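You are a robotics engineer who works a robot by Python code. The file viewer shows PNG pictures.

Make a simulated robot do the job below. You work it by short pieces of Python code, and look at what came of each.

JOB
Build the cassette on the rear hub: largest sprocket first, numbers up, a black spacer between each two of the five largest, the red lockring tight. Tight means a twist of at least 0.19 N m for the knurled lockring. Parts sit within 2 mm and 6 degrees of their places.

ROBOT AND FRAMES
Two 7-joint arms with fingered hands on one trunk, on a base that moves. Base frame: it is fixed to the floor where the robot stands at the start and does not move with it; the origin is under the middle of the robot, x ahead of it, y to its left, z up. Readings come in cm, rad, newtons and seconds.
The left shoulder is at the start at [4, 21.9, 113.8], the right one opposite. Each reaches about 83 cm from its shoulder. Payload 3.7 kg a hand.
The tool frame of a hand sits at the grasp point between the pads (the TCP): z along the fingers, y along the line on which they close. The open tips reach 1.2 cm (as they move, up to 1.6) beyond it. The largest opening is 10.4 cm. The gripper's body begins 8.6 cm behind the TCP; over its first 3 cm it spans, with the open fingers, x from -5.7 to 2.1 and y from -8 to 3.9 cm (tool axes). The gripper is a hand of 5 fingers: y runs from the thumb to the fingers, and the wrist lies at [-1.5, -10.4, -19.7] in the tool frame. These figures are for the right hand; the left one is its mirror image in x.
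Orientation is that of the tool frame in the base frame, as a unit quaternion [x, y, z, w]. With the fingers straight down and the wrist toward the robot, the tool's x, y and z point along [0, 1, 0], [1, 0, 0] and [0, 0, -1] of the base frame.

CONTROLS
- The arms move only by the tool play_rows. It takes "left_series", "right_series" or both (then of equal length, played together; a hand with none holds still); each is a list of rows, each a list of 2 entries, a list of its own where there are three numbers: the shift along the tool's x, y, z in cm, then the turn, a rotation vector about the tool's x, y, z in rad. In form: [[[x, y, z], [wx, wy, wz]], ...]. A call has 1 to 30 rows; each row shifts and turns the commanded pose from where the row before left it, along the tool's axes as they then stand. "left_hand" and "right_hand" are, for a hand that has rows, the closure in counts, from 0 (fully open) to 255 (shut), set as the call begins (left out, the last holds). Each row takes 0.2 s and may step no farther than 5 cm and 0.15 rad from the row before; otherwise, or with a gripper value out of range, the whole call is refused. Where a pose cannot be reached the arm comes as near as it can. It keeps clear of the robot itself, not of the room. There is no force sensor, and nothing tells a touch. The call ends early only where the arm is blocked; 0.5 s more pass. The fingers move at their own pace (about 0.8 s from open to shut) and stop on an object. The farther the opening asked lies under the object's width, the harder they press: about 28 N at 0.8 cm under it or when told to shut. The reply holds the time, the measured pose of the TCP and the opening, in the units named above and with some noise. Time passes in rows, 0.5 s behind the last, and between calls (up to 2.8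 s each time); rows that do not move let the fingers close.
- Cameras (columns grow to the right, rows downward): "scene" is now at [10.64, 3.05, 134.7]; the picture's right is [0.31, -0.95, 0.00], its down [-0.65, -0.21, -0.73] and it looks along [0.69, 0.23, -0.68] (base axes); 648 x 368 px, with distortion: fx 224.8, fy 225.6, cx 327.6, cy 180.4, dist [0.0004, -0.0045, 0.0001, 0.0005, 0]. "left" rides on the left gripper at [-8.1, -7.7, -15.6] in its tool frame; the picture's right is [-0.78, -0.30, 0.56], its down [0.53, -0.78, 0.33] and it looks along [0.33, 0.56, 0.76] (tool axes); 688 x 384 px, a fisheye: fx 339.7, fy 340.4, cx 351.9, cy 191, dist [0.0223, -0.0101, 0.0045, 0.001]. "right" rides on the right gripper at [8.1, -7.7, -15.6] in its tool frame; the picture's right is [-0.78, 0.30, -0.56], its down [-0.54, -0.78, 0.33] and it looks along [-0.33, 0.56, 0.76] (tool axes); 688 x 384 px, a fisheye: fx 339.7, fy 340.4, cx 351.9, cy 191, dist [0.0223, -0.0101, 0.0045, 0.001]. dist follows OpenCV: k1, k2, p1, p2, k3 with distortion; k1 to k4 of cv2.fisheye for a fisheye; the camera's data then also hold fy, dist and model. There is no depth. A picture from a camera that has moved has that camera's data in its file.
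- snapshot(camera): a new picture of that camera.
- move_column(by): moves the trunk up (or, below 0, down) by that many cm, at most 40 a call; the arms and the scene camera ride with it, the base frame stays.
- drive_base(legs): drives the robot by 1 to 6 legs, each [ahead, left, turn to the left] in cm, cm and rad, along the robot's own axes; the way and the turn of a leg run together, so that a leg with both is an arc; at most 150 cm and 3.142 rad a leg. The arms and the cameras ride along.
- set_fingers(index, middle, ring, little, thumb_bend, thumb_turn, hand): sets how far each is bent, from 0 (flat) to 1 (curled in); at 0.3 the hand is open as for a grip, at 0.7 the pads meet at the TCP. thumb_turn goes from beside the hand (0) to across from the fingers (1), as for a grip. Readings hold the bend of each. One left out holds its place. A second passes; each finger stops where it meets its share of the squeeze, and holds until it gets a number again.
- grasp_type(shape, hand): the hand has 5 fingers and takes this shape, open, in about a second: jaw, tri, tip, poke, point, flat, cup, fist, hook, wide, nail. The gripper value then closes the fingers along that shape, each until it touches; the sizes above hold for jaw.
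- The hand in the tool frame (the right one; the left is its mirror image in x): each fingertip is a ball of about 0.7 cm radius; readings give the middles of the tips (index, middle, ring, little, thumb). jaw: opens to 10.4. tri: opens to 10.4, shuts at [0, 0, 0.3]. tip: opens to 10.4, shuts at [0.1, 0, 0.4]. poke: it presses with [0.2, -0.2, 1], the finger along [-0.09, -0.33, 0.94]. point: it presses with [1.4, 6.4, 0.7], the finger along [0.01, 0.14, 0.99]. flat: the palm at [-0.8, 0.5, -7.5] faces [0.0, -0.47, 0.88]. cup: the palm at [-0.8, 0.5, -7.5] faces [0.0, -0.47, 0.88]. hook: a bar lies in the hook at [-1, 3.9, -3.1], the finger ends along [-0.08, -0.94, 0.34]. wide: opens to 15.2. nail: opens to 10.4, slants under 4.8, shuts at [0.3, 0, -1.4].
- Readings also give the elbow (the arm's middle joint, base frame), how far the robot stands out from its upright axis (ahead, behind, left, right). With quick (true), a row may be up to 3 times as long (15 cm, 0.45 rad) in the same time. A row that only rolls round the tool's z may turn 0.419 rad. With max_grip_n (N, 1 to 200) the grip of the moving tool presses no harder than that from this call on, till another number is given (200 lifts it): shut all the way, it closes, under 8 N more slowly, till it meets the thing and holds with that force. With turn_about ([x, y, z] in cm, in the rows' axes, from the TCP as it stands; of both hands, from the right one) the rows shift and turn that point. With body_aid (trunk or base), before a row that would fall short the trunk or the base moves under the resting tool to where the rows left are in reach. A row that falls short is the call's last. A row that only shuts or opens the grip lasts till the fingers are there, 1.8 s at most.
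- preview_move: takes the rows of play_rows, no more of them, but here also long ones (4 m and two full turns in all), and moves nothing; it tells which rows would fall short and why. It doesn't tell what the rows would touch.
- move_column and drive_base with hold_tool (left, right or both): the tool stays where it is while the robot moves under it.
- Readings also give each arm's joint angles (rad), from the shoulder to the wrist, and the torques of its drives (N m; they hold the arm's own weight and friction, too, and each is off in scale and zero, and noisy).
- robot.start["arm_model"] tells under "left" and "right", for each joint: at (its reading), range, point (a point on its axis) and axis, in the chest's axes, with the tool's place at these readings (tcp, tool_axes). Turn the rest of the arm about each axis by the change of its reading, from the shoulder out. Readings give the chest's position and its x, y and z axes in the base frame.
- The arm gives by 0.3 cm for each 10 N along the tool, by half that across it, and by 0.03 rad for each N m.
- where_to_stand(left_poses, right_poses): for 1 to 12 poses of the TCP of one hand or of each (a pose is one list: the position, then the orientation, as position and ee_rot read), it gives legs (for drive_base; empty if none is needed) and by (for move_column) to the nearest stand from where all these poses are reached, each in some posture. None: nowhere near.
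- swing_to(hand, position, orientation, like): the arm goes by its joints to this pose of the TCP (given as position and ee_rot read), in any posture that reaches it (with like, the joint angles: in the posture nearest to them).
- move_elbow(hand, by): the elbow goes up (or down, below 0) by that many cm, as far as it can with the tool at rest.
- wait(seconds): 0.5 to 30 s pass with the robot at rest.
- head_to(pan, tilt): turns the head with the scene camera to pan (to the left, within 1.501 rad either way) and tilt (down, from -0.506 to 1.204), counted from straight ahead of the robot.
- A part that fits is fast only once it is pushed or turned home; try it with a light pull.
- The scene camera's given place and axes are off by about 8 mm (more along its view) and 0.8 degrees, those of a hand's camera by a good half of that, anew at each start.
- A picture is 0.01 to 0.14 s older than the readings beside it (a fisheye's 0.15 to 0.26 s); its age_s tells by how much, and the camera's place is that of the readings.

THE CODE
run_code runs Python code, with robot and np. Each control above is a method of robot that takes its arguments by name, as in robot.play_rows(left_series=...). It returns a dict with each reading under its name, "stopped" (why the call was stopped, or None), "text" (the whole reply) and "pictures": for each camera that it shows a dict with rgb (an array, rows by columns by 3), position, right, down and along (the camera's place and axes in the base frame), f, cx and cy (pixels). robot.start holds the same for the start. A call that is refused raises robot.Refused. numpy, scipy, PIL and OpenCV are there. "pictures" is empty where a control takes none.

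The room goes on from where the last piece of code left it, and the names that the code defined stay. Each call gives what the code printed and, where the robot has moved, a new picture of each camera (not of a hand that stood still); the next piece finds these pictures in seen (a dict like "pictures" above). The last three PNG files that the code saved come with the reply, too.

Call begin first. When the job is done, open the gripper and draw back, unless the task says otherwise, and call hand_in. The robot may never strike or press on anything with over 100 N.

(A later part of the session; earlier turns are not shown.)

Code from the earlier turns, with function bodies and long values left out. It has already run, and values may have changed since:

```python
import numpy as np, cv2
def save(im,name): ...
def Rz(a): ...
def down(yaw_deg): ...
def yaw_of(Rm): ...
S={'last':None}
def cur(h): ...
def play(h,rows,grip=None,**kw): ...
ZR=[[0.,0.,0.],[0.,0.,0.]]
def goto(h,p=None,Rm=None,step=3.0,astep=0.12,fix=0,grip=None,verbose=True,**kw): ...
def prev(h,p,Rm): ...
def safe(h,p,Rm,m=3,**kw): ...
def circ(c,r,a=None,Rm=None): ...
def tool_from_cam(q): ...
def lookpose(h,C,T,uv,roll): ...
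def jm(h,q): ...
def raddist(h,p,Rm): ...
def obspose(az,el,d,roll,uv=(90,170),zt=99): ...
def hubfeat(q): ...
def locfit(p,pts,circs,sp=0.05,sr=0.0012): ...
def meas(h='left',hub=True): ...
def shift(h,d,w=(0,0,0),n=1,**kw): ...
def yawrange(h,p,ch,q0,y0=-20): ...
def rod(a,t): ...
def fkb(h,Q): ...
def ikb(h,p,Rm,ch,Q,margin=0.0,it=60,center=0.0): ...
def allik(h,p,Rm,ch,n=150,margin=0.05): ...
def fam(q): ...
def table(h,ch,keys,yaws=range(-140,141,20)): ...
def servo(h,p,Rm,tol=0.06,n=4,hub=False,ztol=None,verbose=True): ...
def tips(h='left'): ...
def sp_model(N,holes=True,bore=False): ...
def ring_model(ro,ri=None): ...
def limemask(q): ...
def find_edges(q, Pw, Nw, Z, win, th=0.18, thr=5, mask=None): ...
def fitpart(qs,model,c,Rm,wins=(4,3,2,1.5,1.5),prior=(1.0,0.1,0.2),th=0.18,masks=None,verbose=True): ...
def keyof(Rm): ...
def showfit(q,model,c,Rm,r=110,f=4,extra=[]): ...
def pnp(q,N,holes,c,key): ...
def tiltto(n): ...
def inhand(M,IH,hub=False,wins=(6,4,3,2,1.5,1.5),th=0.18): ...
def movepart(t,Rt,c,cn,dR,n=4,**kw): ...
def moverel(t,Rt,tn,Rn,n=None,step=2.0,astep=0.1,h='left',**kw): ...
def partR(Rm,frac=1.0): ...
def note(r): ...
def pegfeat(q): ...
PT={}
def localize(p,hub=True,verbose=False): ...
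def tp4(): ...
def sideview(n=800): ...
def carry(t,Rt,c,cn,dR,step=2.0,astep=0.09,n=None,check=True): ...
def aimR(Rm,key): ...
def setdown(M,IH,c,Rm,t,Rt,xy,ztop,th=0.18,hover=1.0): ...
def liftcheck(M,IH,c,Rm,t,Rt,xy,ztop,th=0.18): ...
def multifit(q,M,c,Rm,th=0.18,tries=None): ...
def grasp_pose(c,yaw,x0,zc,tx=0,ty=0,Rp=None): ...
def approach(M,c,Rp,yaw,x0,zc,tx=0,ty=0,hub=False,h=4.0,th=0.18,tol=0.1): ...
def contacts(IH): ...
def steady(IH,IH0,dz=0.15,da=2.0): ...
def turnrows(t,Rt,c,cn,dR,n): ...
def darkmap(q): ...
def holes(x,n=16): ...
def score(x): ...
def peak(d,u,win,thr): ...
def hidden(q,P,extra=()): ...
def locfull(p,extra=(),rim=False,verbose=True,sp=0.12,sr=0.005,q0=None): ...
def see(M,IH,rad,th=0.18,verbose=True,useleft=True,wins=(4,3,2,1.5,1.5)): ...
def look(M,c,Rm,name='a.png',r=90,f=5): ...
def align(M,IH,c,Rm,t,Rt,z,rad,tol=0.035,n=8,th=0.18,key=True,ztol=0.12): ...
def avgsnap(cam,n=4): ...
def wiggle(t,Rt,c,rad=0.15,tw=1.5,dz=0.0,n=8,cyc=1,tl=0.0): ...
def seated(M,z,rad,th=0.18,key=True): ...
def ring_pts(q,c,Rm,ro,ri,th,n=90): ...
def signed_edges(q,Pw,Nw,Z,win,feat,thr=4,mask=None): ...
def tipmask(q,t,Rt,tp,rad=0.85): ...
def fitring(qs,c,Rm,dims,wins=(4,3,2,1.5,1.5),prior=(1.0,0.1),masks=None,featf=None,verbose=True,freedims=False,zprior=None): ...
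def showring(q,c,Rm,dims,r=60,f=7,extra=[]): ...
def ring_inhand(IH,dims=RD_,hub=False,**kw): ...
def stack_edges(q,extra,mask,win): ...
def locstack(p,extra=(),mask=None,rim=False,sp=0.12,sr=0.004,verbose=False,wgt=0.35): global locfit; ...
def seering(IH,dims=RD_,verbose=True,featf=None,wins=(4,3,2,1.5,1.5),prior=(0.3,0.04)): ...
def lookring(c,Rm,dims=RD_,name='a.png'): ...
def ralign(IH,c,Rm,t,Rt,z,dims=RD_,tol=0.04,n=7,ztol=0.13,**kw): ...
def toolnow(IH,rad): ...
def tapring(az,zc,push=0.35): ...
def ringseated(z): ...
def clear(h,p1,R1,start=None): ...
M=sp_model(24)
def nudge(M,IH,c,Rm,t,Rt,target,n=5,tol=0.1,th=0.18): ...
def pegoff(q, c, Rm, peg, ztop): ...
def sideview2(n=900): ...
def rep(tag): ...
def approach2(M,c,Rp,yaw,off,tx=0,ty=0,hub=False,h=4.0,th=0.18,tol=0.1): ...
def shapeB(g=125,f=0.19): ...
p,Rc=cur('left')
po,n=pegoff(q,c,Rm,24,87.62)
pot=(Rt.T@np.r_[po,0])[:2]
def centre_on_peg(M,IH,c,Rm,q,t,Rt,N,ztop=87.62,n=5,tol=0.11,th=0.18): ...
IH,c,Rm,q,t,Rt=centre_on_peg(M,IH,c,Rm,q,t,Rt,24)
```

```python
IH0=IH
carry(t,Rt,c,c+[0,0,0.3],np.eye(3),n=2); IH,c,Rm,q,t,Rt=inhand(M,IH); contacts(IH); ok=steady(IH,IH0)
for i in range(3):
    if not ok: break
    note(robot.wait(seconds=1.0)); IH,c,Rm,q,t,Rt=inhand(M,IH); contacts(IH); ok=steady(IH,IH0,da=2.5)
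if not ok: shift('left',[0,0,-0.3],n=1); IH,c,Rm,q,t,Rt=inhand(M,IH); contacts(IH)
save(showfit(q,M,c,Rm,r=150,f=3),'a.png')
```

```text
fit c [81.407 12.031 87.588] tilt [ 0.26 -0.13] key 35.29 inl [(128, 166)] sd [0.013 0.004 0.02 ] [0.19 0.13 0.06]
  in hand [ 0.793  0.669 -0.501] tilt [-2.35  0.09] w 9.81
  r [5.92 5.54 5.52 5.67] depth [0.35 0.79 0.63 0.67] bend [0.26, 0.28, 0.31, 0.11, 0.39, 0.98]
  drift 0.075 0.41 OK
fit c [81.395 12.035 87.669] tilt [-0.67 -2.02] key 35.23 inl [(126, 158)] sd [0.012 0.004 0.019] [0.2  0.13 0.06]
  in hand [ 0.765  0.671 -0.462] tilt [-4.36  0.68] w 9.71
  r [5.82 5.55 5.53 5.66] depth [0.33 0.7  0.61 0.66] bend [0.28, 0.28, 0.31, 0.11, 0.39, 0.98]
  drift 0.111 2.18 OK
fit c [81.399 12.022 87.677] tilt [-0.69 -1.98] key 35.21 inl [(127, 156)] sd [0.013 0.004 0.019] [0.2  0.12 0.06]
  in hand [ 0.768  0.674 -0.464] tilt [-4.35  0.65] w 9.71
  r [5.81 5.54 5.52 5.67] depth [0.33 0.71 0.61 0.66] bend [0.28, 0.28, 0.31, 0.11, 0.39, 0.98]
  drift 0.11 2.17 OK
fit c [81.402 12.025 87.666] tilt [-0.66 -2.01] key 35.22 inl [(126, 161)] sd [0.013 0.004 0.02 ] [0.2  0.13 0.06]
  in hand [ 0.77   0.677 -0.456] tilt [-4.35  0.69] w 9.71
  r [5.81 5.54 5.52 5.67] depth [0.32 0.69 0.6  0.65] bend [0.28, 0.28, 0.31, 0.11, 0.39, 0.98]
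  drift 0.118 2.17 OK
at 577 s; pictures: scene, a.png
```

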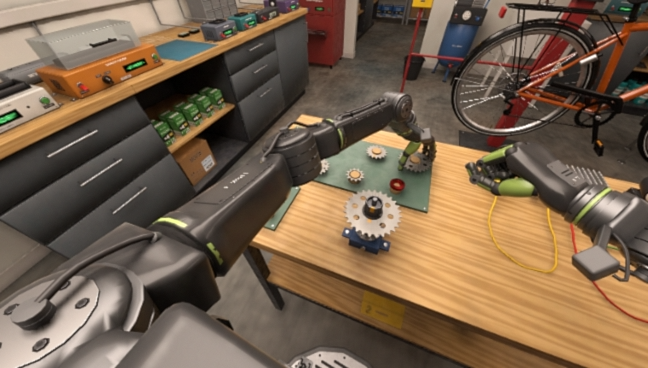

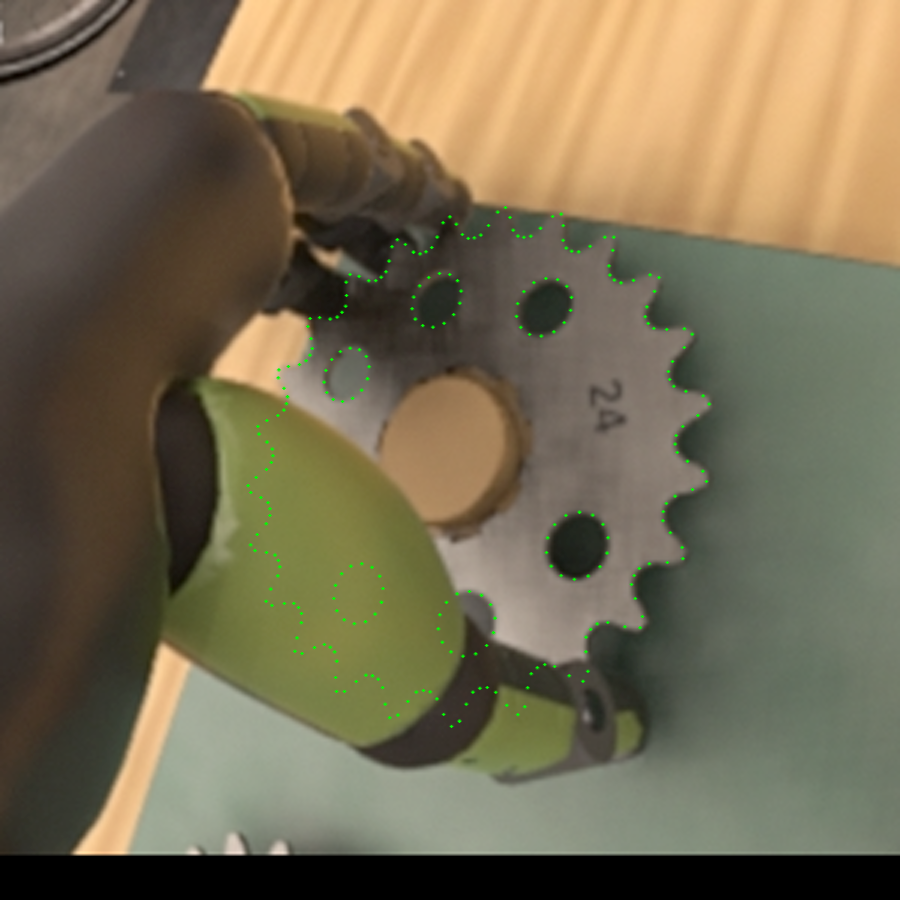

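```python
IH0=IH; tot=0
for dz in (0.2,0.9):
    carry(t,Rt,c,c+[0,0,dz],np.eye(3),n=2); tot+=dz; note(robot.wait(seconds=1.0)); IH,c,Rm,q,t,Rt=inhand(M,IH); contacts(IH); ok=steady(IH,IH0,dz=0.12,da=2.0)
    if not ok: break
if not ok: print('hold')
else:
    note(robot.wait(seconds=2.0)); IH,c,Rm,q,t,Rt=inhand(M,IH); contacts(IH); ok=steady(IH,IH0,dz=0.12,da=2.0)
save(showfit(q,M,c,Rm,r=150,f=3),'a.png')
print(PT[28],PT[24])
```

```text
fit c [81.378 12.003 87.914] tilt [-3.53 -7.3 ] key 34.86 inl [(118, 154)] sd [0.013 0.004 0.022] [0.21 0.14 0.06]
  in hand [ 0.742  0.674 -0.398] tilt [-9.99  2.19] w 9.69
  r [5.82 5.56 5.53 5.66] depth [-0.02  0.52  0.62  0.66] bend [0.28, 0.28, 0.31, 0.11, 0.39, 0.98]
  drift 0.065 5.89 UNSTEADY
hold
[79.167 36.876 88.   ] [81.426 12.002 88.   ]
at 579 s; pictures: scene, a.png
```

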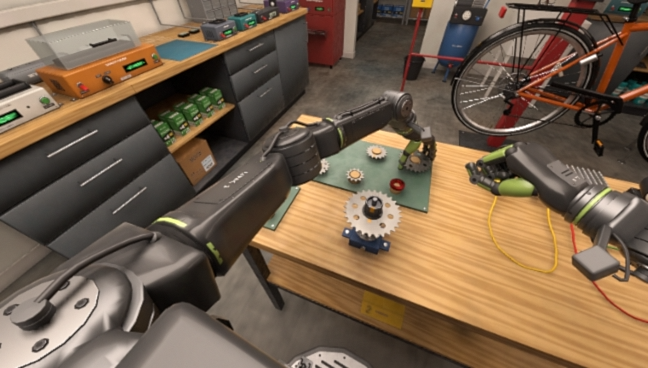

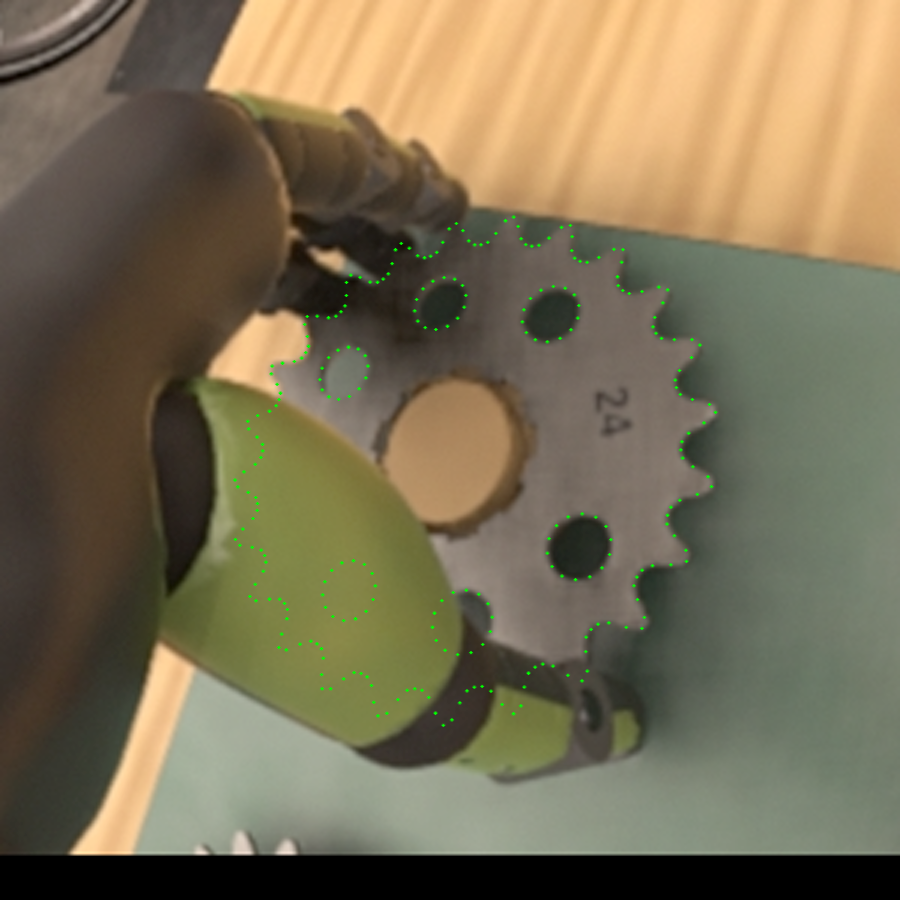

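```python
shift('left',[0,0,-0.35],n=2); IH,c,Rm,q,t,Rt=inhand(M,IH); contacts(IH)
if np.linalg.norm(Rm[:2,2])>0.03 or c[2]>87.7:
    shift('left',[0,0,-0.2],n=1); IH,c,Rm,q,t,Rt=inhand(M,IH); contacts(IH)
print(pegoff(q,c,Rm,24,87.62)); print(tips().round(2).tolist())
def showtips(q,M,c,Rm,t,Rt,name='a.png'):
    cur_=[circ(t+Rt@u,0.7,np.linspace(0,2*np.pi,24),Rt) for u in tips()[[0,1,2,4]]]
    save(showfit(q,M,c,Rm,r=150,f=3,extra=cur_),name)
showtips(q,M,c,Rm,t,Rt)
# plan view of tips against the outline
import PIL.Image
def plan(M,IH,name='b.png'):
    im=np.full((700,700,3),255,np.uint8); s=45
    f=lambda P:(int(350-P[0]*s),int(350-P[1]*s))
    for P in IH[0]+M[0]@IH[1].T: cv2.circle(im,f(P),1,(0,0,0),-1)
    for u in tips()[[0,1,2,4]]: cv2.circle(im,f(u),int(0.7*s),(255,0,0),1)
    save(im,name)
plan(M,IH)
```

```text
fit c [81.444 12.011 87.703] tilt [-0.82 -2.27] key 35.21 inl [(124, 163)] sd [0.012 0.004 0.019] [0.19 0.13 0.06]
  in hand [ 0.754  0.669 -0.467] tilt [-4.83  0.89] w 9.7
  r [5.82 5.55 5.53 5.66] depth [0.3  0.69 0.61 0.68] bend [0.28, 0.28, 0.31, 0.11, 0.39, 0.98]
fit c [81.439 12.067 87.598] tilt [ 0.31 -0.26] key 35.33 inl [(118, 159)] sd [0.013 0.004 0.02 ] [0.19 0.13 0.06]
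  in hand [ 0.79   0.684 -0.541] tilt [-2.32  0.54] w 9.66
  r [5.81 5.7  5.51 5.68] depth [0.47 0.79 0.63 0.75] bend [0.28, 0.28, 0.31, 0.11, 0.39, 0.98]
(array([0.004, 0.082]), 51)
[[-0.6, 6.31, 0.13], [1.09, 6.37, 0.38], [2.88, 5.79, 0.14], [4.85, 6.89, -2.91], [-0.01, -4.94, 0.28]]
at 581 s; pictures: scene, left, a.png, b.png
```

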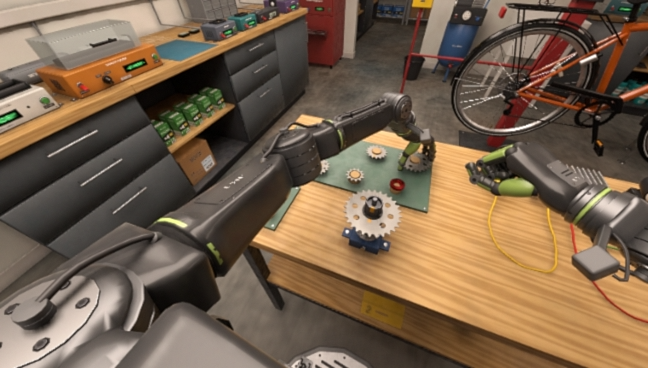

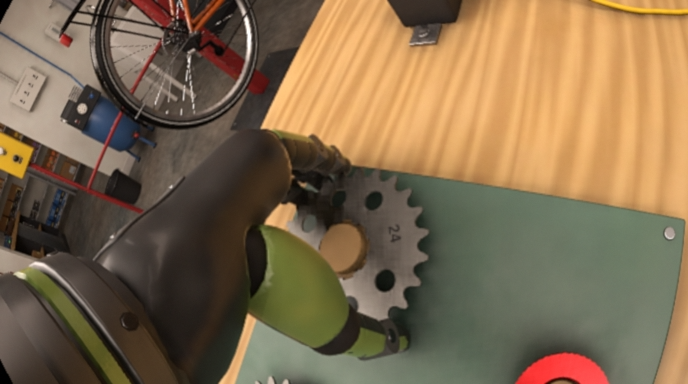

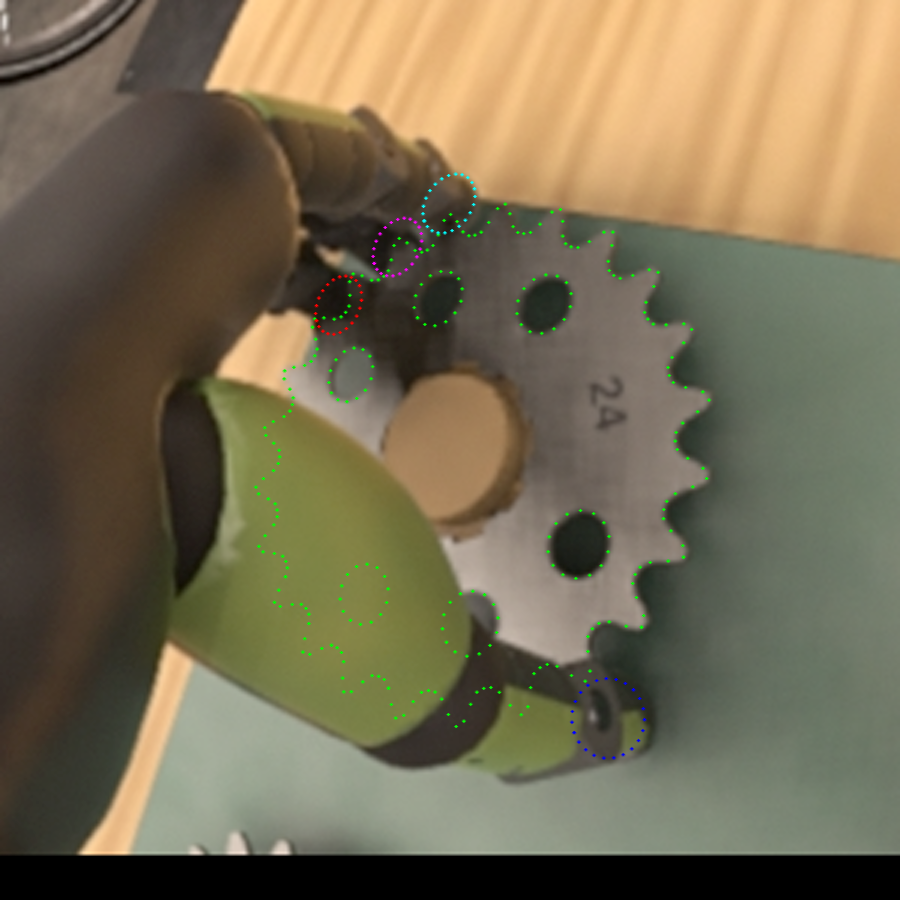

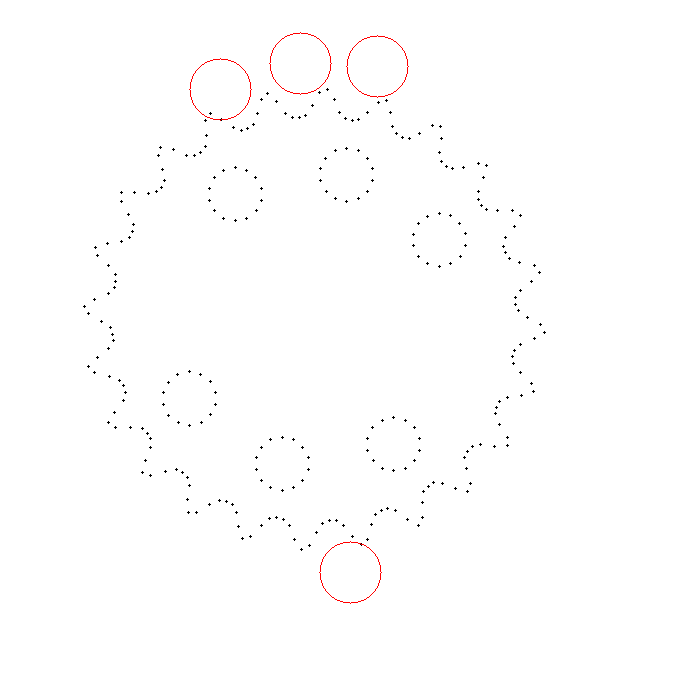

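```python
play('left',[ZR],None,max_grip_n=12); print(tips()[[0,1,2,4]].round(2).tolist())
note(robot.set_fingers(index=0.5,middle=0.5,hand='left')); print(tips()[[0,1,2,4]].round(2).tolist())
for i in range(2):
    note(robot.wait(seconds=0.8)); IH,c,Rm,q,t,Rt=inhand(M,IH); contacts(IH); print(tips()[[0,1,2,4]].round(2).tolist())
print(pegoff(q,c,Rm,24,87.62))
showtips(q,M,c,Rm,t,Rt); plan(M,IH)
```

```text
[[-0.61, 6.23, 0.09], [1.11, 6.3, 0.22], [2.88, 5.79, 0.14], [-0.01, -4.94, 0.28]]
[[-0.76, 6.0, 0.14], [1.1, 5.85, 0.45], [2.74, 5.75, 0.25], [-0.02, -5.02, 0.25]]
fit c [81.335 12.162 87.615] tilt [-0.31  0.29] key 34.86 inl [(116, 158)] sd [0.014 0.004 0.021] [0.21 0.14 0.07]
  in hand [ 0.785  0.512 -0.564] tilt [-2.24 -0.06] w 9.47
  r [5.71 5.34 5.58 5.6 ] depth [0.56 0.94 0.81 0.69] bend [0.32, 0.3, 0.32, 0.06, 0.4, 0.98]
[[-0.76, 6.0, 0.14], [1.1, 5.85, 0.45], [2.74, 5.75, 0.25], [-0.02, -5.02, 0.25]]
fit c [81.33  12.156 87.609] tilt [-0.21  0.31] key 34.87 inl [(113, 152)] sd [0.014 0.004 0.021] [0.21 0.14 0.08]
  in hand [ 0.785  0.509 -0.562] tilt [-2.16  0.01] w 9.47
  r [5.71 5.35 5.44 5.59] depth [0.55 0.93 0.78 0.69] bend [0.32, 0.3, 0.32, 0.06, 0.4, 0.98]
[[-0.76, 6.0, 0.14], [1.1, 5.85, 0.45], [2.66, 5.63, 0.24], [-0.02, -5.02, 0.25]]
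(array([-0.084,  0.158]), 51)
at 584 s; pictures: scene, a.png, b.png
```

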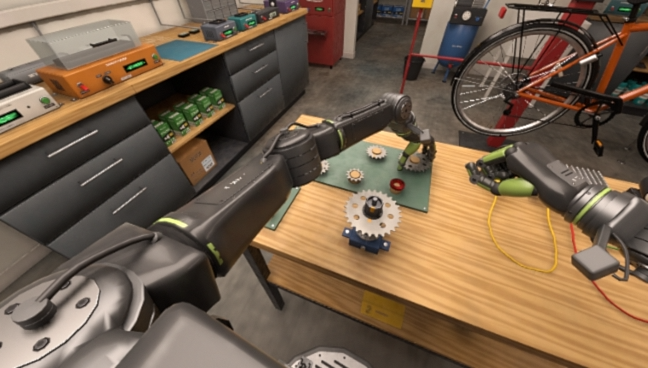

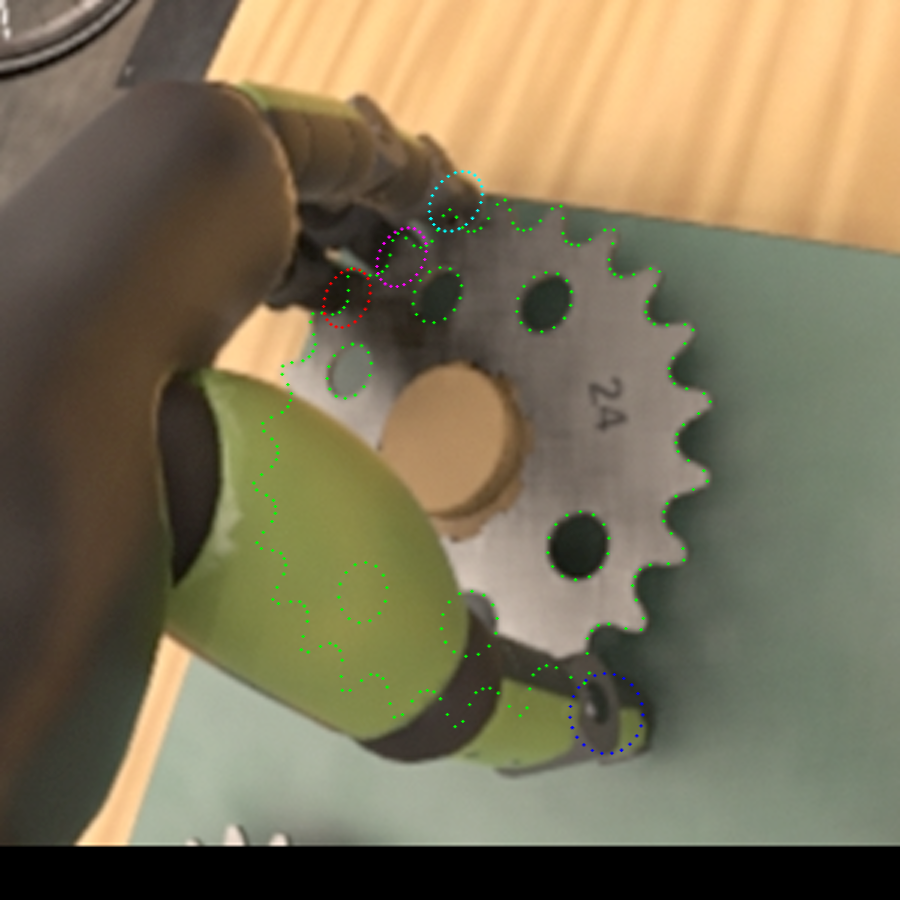

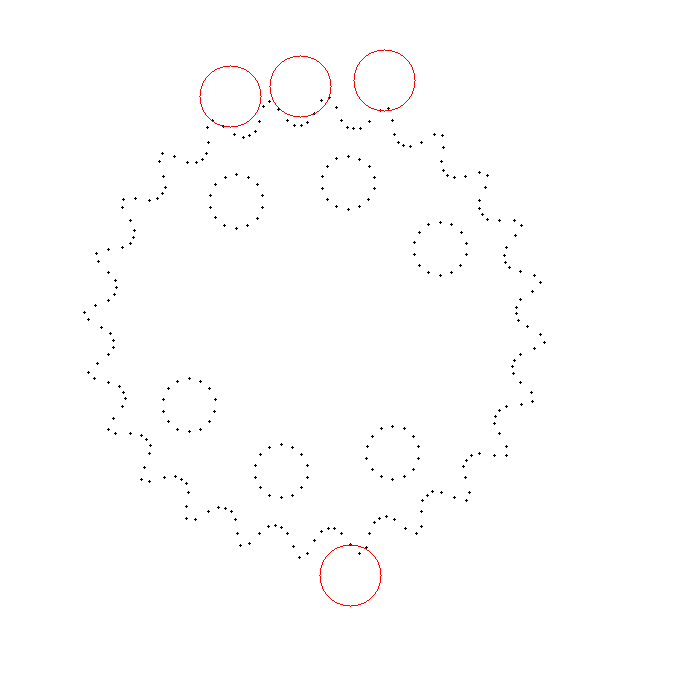

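```python
IH,c,Rm,q,t,Rt=centre_on_peg(M,IH,c,Rm,q,t,Rt,24)
def testlift(M,IH,c,Rm,t,Rt,steps=(0.3,0.2,0.8),th=0.18,da=2.5):
    IH0=IH; tot=0; ok=True
    for dz in steps:
        carry(t,Rt,c,c+[0,0,dz],np.eye(3),n=2); tot+=dz; note(robot.wait(seconds=0.8)); IH,c,Rm,q,t,Rt=inhand(M,IH,th=th); contacts(IH); ok=steady(IH,IH0,dz=0.15,da=da)
        if not ok: break
    if not ok and tot<0.6:
        shift('left',[0,0,-tot],n=2); IH,c,Rm,q,t,Rt=inhand(M,IH,th=th); contacts(IH)
    return ok,IH,c,Rm,q,t,Rt
ok,IH,c,Rm,q,t,Rt=testlift(M,IH,c,Rm,t,Rt)
showtips(q,M,c,Rm,t,Rt)
```

```text
plate-peg in tool [ 0.061 -0.168] 51 tips [ 6.    5.85  5.63 -5.02]
fit c [81.357 12.076 87.636] tilt [-0.38 -0.07] key 35.07 inl [(116, 151)] sd [0.013 0.004 0.021] [0.21 0.14 0.07]
  in hand [ 0.806  0.485 -0.559] tilt [-2.49  0.26] w 9.48
  r [5.64 5.33 5.46 5.62] depth [0.6  0.83 0.76 0.69] bend [0.32, 0.31, 0.32, 0.06, 0.4, 0.98]
plate-peg in tool [ 0.005 -0.092] 50 tips [ 5.91  5.8   5.63 -5.08]
fit c [81.282 12.137 87.8  ] tilt [-0.13  0.04] key 35.12 inl [(115, 155)] sd [0.013 0.004 0.021] [0.22 0.14 0.08]
  in hand [ 0.769  0.417 -0.527] tilt [-2.42 -0.18] w 9.55
  r [5.69 5.3  5.53 5.64] depth [0.61 0.77 0.77 0.71] bend [0.32, 0.32, 0.32, 0.06, 0.4, 0.97]
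  drift 0.084 0.46 OK
fit c [81.259 12.128 88.001] tilt [-0.54 -0.02] key 35.03 inl [(120, 156)] sd [0.013 0.004 0.02 ] [0.21 0.13 0.06]
  in hand [ 0.764  0.437 -0.526] tilt [-2.68 -0.44] w 9.54
  r [5.67 5.34 5.51 5.67] depth [0.63 0.94 0.8  0.68] bend [0.32, 0.32, 0.32, 0.06, 0.4, 0.97]
  drift 0.072 0.74 OK
fit c [81.336 12.028 88.768] tilt [-0.21  0.21] key 34.93 inl [(116, 156)] sd [0.012 0.004 0.019] [0.18 0.12 0.07]
  in hand [ 0.771  0.429 -0.517] tilt [-2.31 -0.38] w 9.54
  r [5.68 5.35 5.52 5.66] depth [0.62 0.92 0.78 0.68] bend [0.32, 0.32, 0.32, 0.06, 0.4, 0.97]
  drift 0.078 0.66 OK
at 590 s; pictures: scene, left, a.png
```

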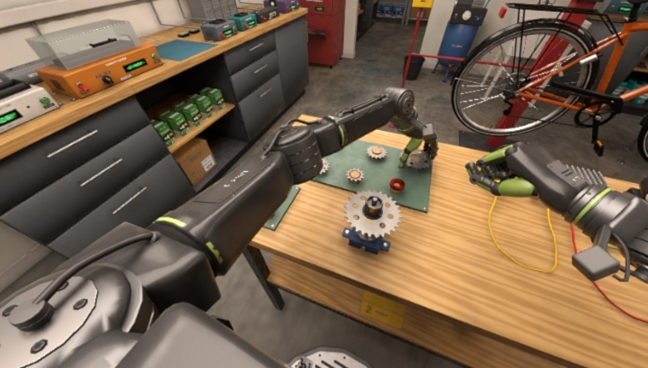

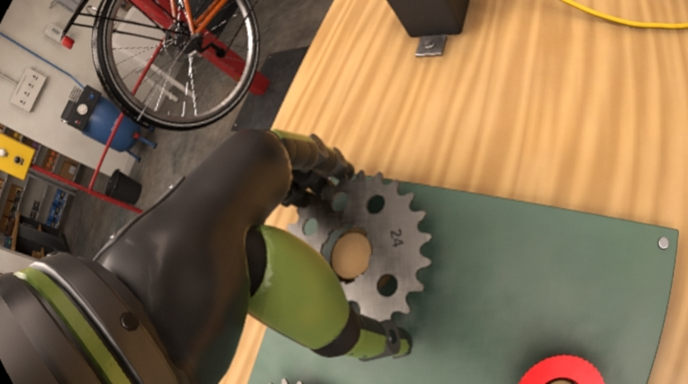

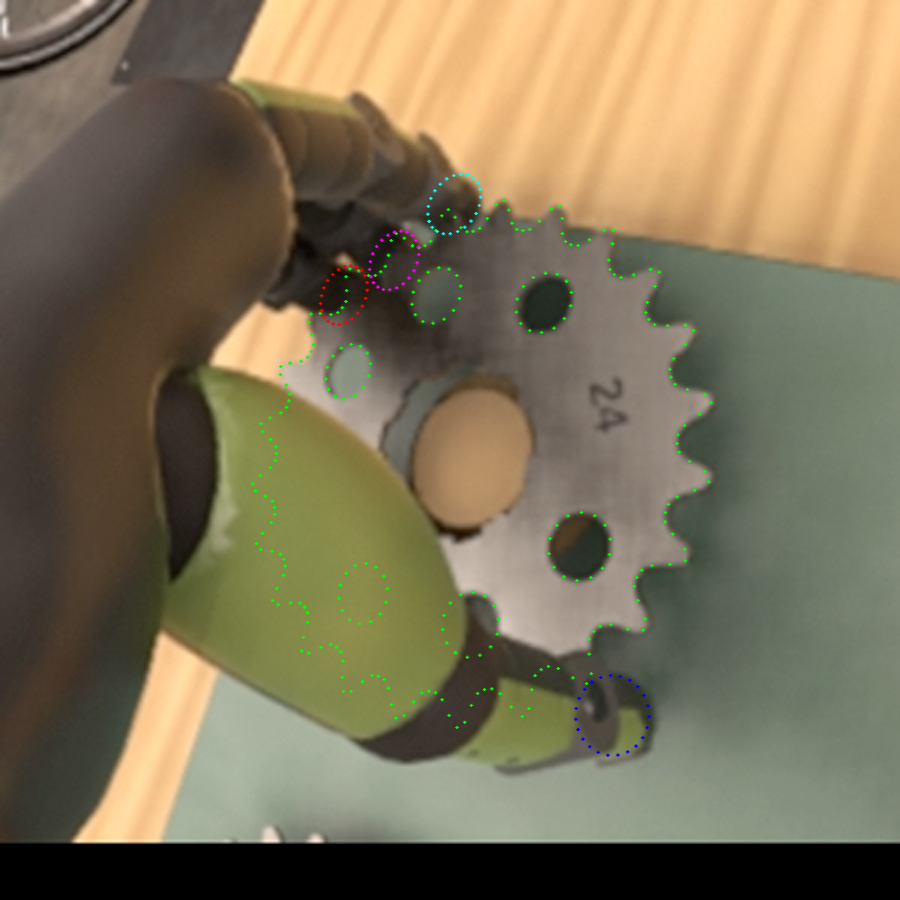

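```python
IH0=IH
carry(t,Rt,c,c+[-1,1,3.5],np.eye(3),step=1.0); IH,c,Rm,q,t,Rt=inhand(M,IH); ok=steady(IH,IH0)
if ok:
    carry(t,Rt,c,[79.0,25,92.5],Rz(np.radians(55))); IH,c,Rm,q,t,Rt=inhand(M,IH); ok=steady(IH,IH0)
if ok:
    carry(t,Rt,c,np.r_[PT[28][:2],91.0],Rz(np.radians(58))); IH,c,Rm,q,t,Rt=inhand(M,IH); ok=steady(IH,IH0); contacts(IH)
print(S['last']['left_joint angles'], yaw_of(Rt))
showtips(q,M,c,Rm,t,Rt)
```

```text
fit c [80.434 13.03  92.338] tilt [-0.68  0.09] key 35.11 inl [(109, 157)] sd [0.017 0.004 0.027] [0.19 0.15 0.06]
  in hand [ 0.82   0.495 -0.406] tilt [-2.81 -0.61] w 9.54
  drift 0.138 0.55 OK
fit c [78.887 24.954 92.114] tilt [-0.88  0.27] key 89.97 inl [(107, 165)] sd [0.009 0.011 0.021] [0.15 0.17 0.06]
  in hand [ 0.794  0.457 -0.455] tilt [-2.2  -0.84] w 9.54
  drift 0.072 0.48 OK
fit c [79.217 36.793 91.335] tilt [-0.25 -0.48] key 148.29 inl [(124, 162)] sd [0.005 0.015 0.026] [0.18 0.2  0.06]
  in hand [ 0.784  0.436 -0.491] tilt [-2.44 -0.75] w 9.54
  drift 0.03 0.4 OK
  r [5.67 5.16 5.5  5.67] depth [0.63 0.91 0.79 0.62] bend [0.32, 0.32, 0.32, 0.06, 0.4, 0.97]
[1.436, 0.298, -1.349, 0.749, 0.703, -1.614, 1.662] 71.16497681222964
at 598 s; pictures: scene, left, a.png
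```

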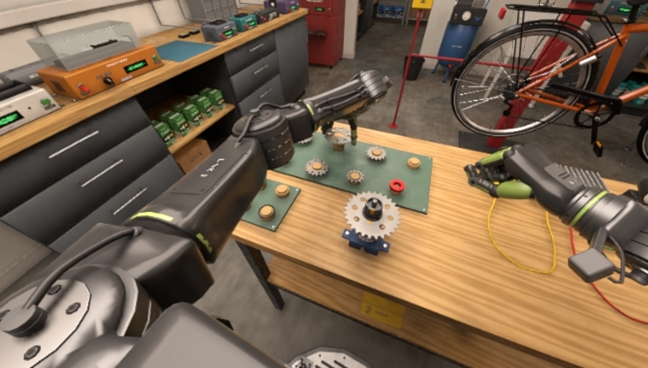

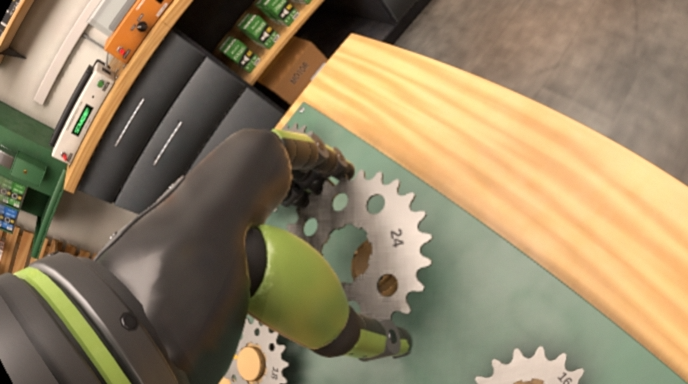

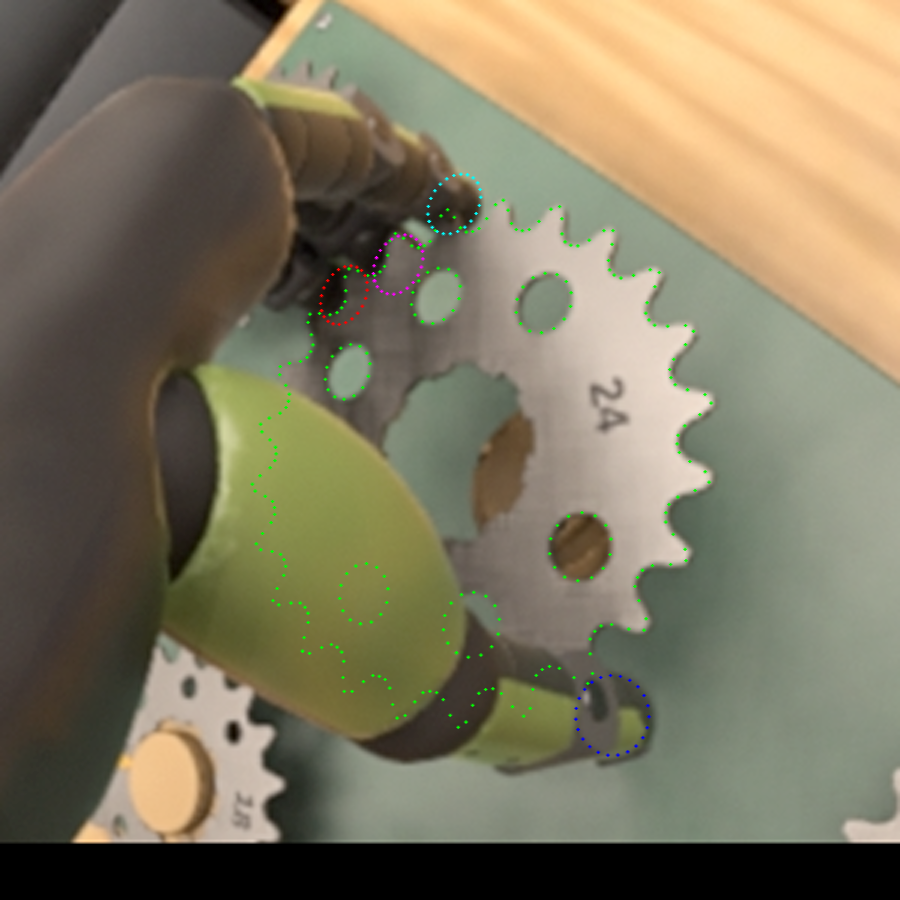

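```python
try:
    carry(t,Rt,c,np.r_[PT[28][:2],89.2],Rz(np.radians(6.5)),n=4); IH,c,Rm,q,t,Rt=inhand(M,IH)
except RuntimeError as e: print(e)
IH,c,Rm,q,t,Rt=setdown(M,IH,c,Rm,t,Rt,PT[28][:2],87.62); contacts(IH); steady(IH,IH0)
print(pegoff(q,c,Rm,24,87.62), S['last']['left_joint angles'])
showtips(q,M,c,Rm,t,Rt)
```

```text
fit c [79.047 36.905 89.103] tilt [-0.21 -0.71] key 154.51 inl [(134, 166)] sd [0.006 0.012 0.02 ] [0.16 0.17 0.07]
  in hand [ 0.777  0.434 -0.498] tilt [-2.43 -0.62] w 9.54
fit c [79.234 36.789 88.618] tilt [ 0.07 -0.  ] key 154.52 inl [(141, 170)] sd [0.006 0.012 0.022] [0.16 0.17 0.07]
  in hand [ 0.773  0.427 -0.514] tilt [-2.5  -0.57] w 9.54
fit c [79.198 36.911 88.696] tilt [0.12 0.07] key 154.51 inl [(143, 170)] sd [0.006 0.012 0.021] [0.15 0.17 0.07]
  in hand [ 0.771  0.426 -0.515] tilt [-2.5  -0.52] w 9.54
fit c [79.048 36.967 87.79 ] tilt [-0.31 -0.1 ] key 154.45 inl [(130, 162)] sd [0.006 0.012 0.02 ] [0.14 0.17 0.07]
  in hand [ 0.767  0.422 -0.527] tilt [-2.53 -0.62] w 9.54
  r [5.68 5.18 5.52 5.65] depth [0.65 0.94 0.82 0.67] bend [0.32, 0.32, 0.32, 0.06, 0.4, 0.97]
  drift 0.013 0.34 OK
(array([-0.188,  0.212]), 52) [1.391, 0.225, -1.342, 0.602, 0.677, -1.583, 1.737]
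at 602 s; pictures: scene, left, a.png
```

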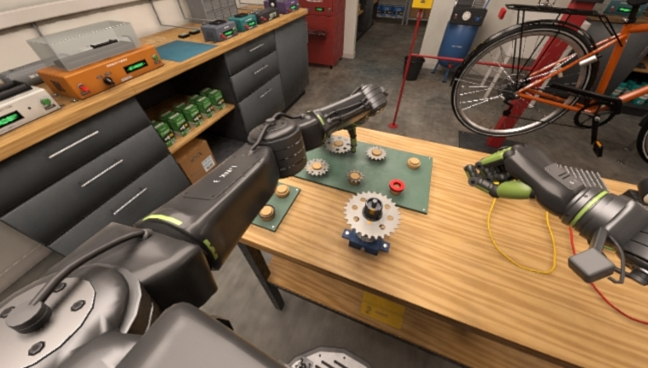

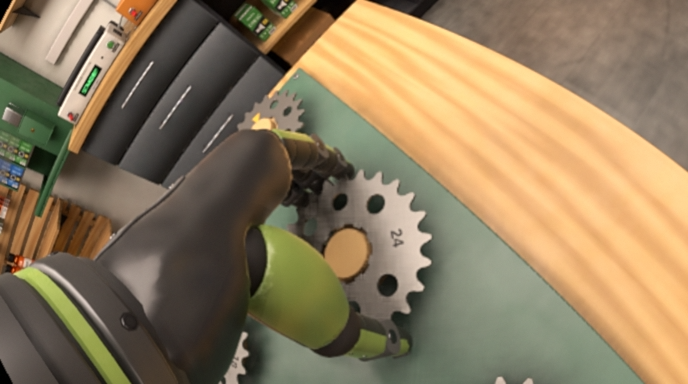

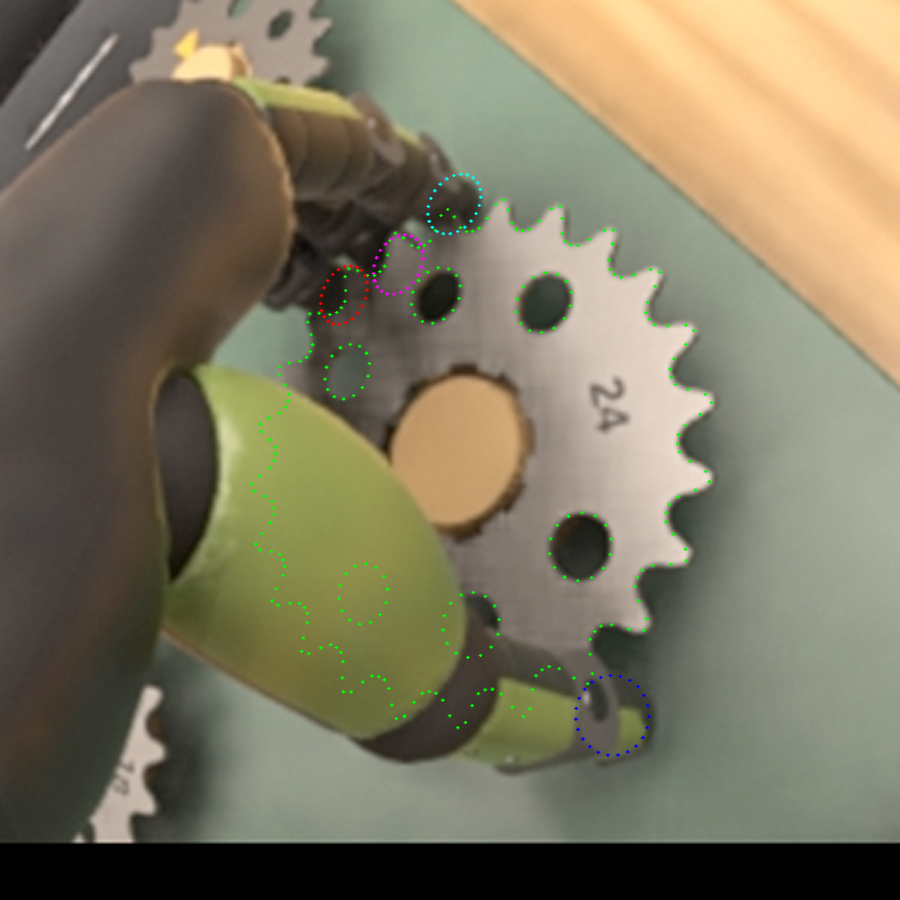

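```python
shift('left',[0.08,-0.08,-0.17],n=1); IH,c,Rm,q,t,Rt=inhand(M,IH)
play('left',[ZR]*5,45)
(t,Rt),_,q=meas('left',False); c,Rm=multifit(q,M,np.r_[c[:2],87.62],Rm)
if np.linalg.norm(Rm[:2,2])<0.03 and abs(c[2]-87.62)<0.2:
    p,Rc=cur('left'); goto('left',p+[-0.3,0,5],Rc,step=1.2,verbose=False)
    shapeB()
    Rm=Rz(np.radians(keyof(Rm))); c[2]=87.62
    yaw=keyof(Rm)-77.1-120; print('yaw',yaw)
    safe('left',[78.5,36.9,92.5],down(15),m=0.3)
    safe('left',[78.3,37.6,92],down(yaw),m=0.3)
    IH,c,Rm,q,t,Rt=approach2(M,c,Rm,yaw,[0.78,1.5,-0.6],0,-2.5); contacts(IH); print(tips().round(2).tolist())
showtips(q,M,c,Rm,t,Rt)
```

```text
fit c [79.037 36.988 87.72 ] tilt [-0.28 -0.31] key 154.62 inl [(136, 163)] sd [0.006 0.012 0.021] [0.15 0.17 0.07]
  in hand [ 0.762  0.412 -0.541] tilt [-2.55 -0.54] w 9.51
fit c [79.025 36.849 87.576] tilt [-0.6   0.06] key 154.5 inl [(160, 186)] sd [0.005 0.009 0.016] [0.12 0.15 0.06]
shape [[-0.81, 7.39, -0.52], [1.11, 7.67, -0.03], [2.86, 7.42, -0.55], [4.99, 7.11, -2.95], [-0.04, -4.66, 0.29]]
yaw -42.59751958872354
left at [78.39 36.8  92.5 ] err [-0.11 -0.1   0.  ] [-0.006  0.002  0.002] q [ 1.414  0.679 -1.337  1.225  0.939 -1.204  0.859] w 10.66
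left at [78.51 37.79 91.94] err [ 0.21  0.19 -0.06] [-0.003 -0.003 -0.004] q [ 1.381  0.625 -1.143  0.791  1.641 -1.162 -0.7  ] w 10.66
approach 1 part [79.051 36.785 87.591] 154.6 in hand [ 0.858  1.453 -0.678] [-2.5 -0.4]
  r [6.17 6.14 6.37 6.32] depth [0.03 0.64 0.05 0.79] bend [0.19, 0.19, 0.19, 0.06, 0.1, 1.0]
[[-0.81, 7.39, -0.52], [1.1, 7.59, 0.0], [2.88, 7.5, -0.66], [5.0, 7.24, -3.2], [0.17, -4.82, 0.27]]
at 619 s; pictures: scene, left, a.png
```

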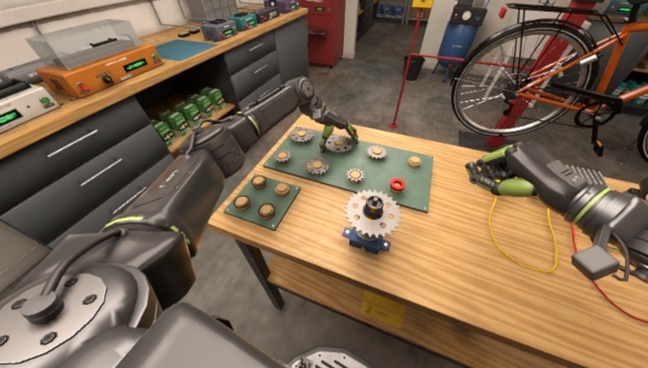

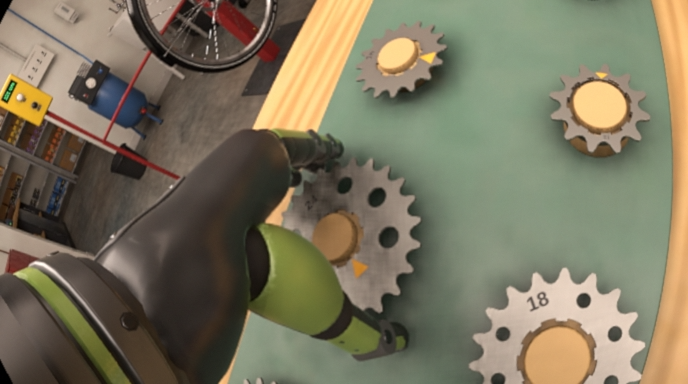

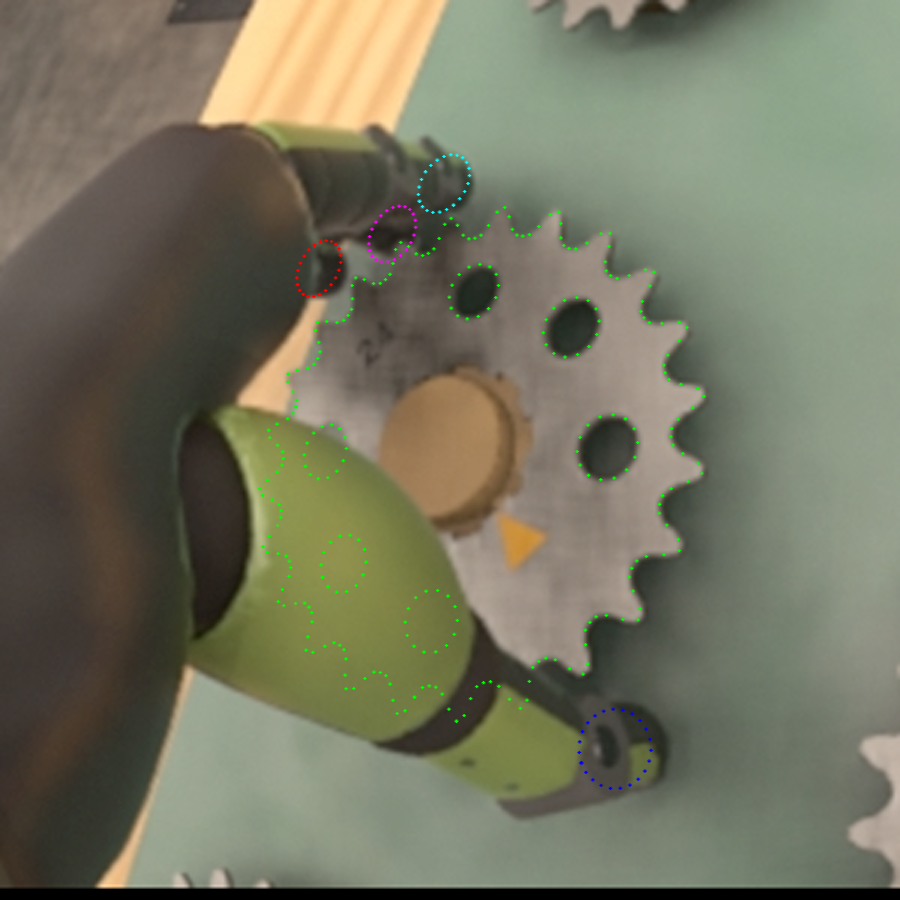

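```python
po,n=pegoff(q,c,Rm,24,87.62); pot=(Rt.T@np.r_[po,0])[:2]; print('plate-peg in tool',pot,n)
shift('left',[0,0,0.1],n=1); (t,Rt),_,q=meas('left',False); c,Rm=fitpart([q],M,c,Rm); IH=(Rt.T@(c-t),Rt.T@Rm); print(IH[0],tips()[4],S['last']['left_bend'])
IH,c,Rm,t,Rt=nudge(M,IH,c,Rm,t,Rt,[0.78+pot[0],0.9,-0.56],n=3,tol=0.11)
(t,Rt),_,q=meas('left',False); c,Rm=fitpart([q],M,t+Rt@IH[0],Rt@IH[1]); IH=(Rt.T@(c-t),Rt.T@Rm)
po,n=pegoff(q,c,Rm,24,87.62); pot=(Rt.T@np.r_[po,0])[:2]; print('plate-peg in tool',pot,n, IH[0]); contacts(IH); print(tips()[4])
note(robot.set_fingers(index=0.42,middle=0.42,ring=0.42,hand='left')); note(robot.wait(seconds=0.8)); IH,c,Rm,q,t,Rt=inhand(M,IH); contacts(IH)
play('left',[ZR],None,max_grip_n=12)
note(robot.set_fingers(index=0.5,middle=0.5,hand='left')); note(robot.wait(seconds=0.8)); IH,c,Rm,q,t,Rt=inhand(M,IH); contacts(IH)
IH,c,Rm,q,t,Rt=centre_on_peg(M,IH,c,Rm,q,t,Rt,24)
showtips(q,M,c,Rm,t,Rt); plan(M,IH)
```

```text
plate-peg in tool [-0.113 -0.046] 51
fit c [79.038 36.791 87.621] tilt [ 0.34 -0.1 ] key 154.65 inl [(135, 162)] sd [0.016 0.005 0.025] [0.19 0.14 0.06]
[ 0.853  1.434 -0.716] [ 0.17 -4.82  0.27] [0.19, 0.19, 0.19, 0.06, 0.1, 1.0]
  nudge [ 0.768  0.901 -0.634] [79.053 36.788 87.603]
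fit c [79.058 36.788 87.58 ] tilt [-0.    0.21] key 154.71 inl [(135, 154)] sd [0.016 0.005 0.028] [0.26 0.15 0.07]
plate-peg in tool [-0.118 -0.063] 48 [ 0.772  0.906 -0.615]
  r [6.67 6.69 6.92 5.66] depth [-0.02  0.59  0.01  0.72] bend [0.19, 0.19, 0.19, 0.06, 0.11, 1.0]
[ 0.02 -4.69  0.27]
fit c [79.013 36.893 87.622] tilt [ 0.44 -1.24] key 154.69 inl [(124, 152)] sd [0.016 0.005 0.027] [0.24 0.15 0.07]
  in hand [ 0.789  0.73  -0.578] tilt [-3.32  1.11] w 9.67
  r [5.9  5.98 5.48 5.61] depth [0.42 0.75 0.56 0.85] bend [0.26, 0.25, 0.31, 0.06, 0.36, 0.98]
fit c [79.007 36.893 87.639] tilt [ 0.05 -1.34] key 154.7 inl [(122, 144)] sd [0.015 0.005 0.027] [0.25 0.14 0.07]
  in hand [ 0.783  0.719 -0.517] tilt [-3.58  1.2 ] w 9.65
  r [5.78 5.8  5.5  5.6 ] depth [0.35 0.81 0.5  0.79] bend [0.27, 0.26, 0.31, 0.06, 0.38, 0.98]
plate-peg in tool [-0.04  -0.144] 50 tips [ 6.29  6.49  5.85 -4.84]
fit c [79.022 36.933 87.642] tilt [-0.39 -2.23] key 154.92 inl [(125, 150)] sd [0.015 0.005 0.027] [0.25 0.15 0.07]
  in hand [ 0.751  0.648 -0.511] tilt [-4.6   1.44] w 9.73
  r [5.84 5.69 5.46 5.63] depth [0.29 0.82 0.55 0.79] bend [0.27, 0.27, 0.32, 0.06, 0.38, 0.98]
plate-peg in tool [-0.012 -0.144] 53 tips [ 6.29  6.31  5.67 -4.95]
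fit c [79.066 36.939 87.685] tilt [-0.43 -2.44] key 154.89 inl [(120, 148)] sd [0.016 0.005 0.03 ] [0.26 0.15 0.06]
  in hand [ 0.737  0.615 -0.526] tilt [-4.73  1.51] w 9.73
  r [5.87 5.73 5.5  5.59] depth [0.3  0.83 0.56 0.81] bend [0.27, 0.27, 0.32, 0.06, 0.38, 0.98]
plate-peg in tool [ 0.033 -0.103] 53 tips [ 6.29  6.31  5.67 -4.95]
at 626 s; pictures: scene, left, a.png, b.png
```

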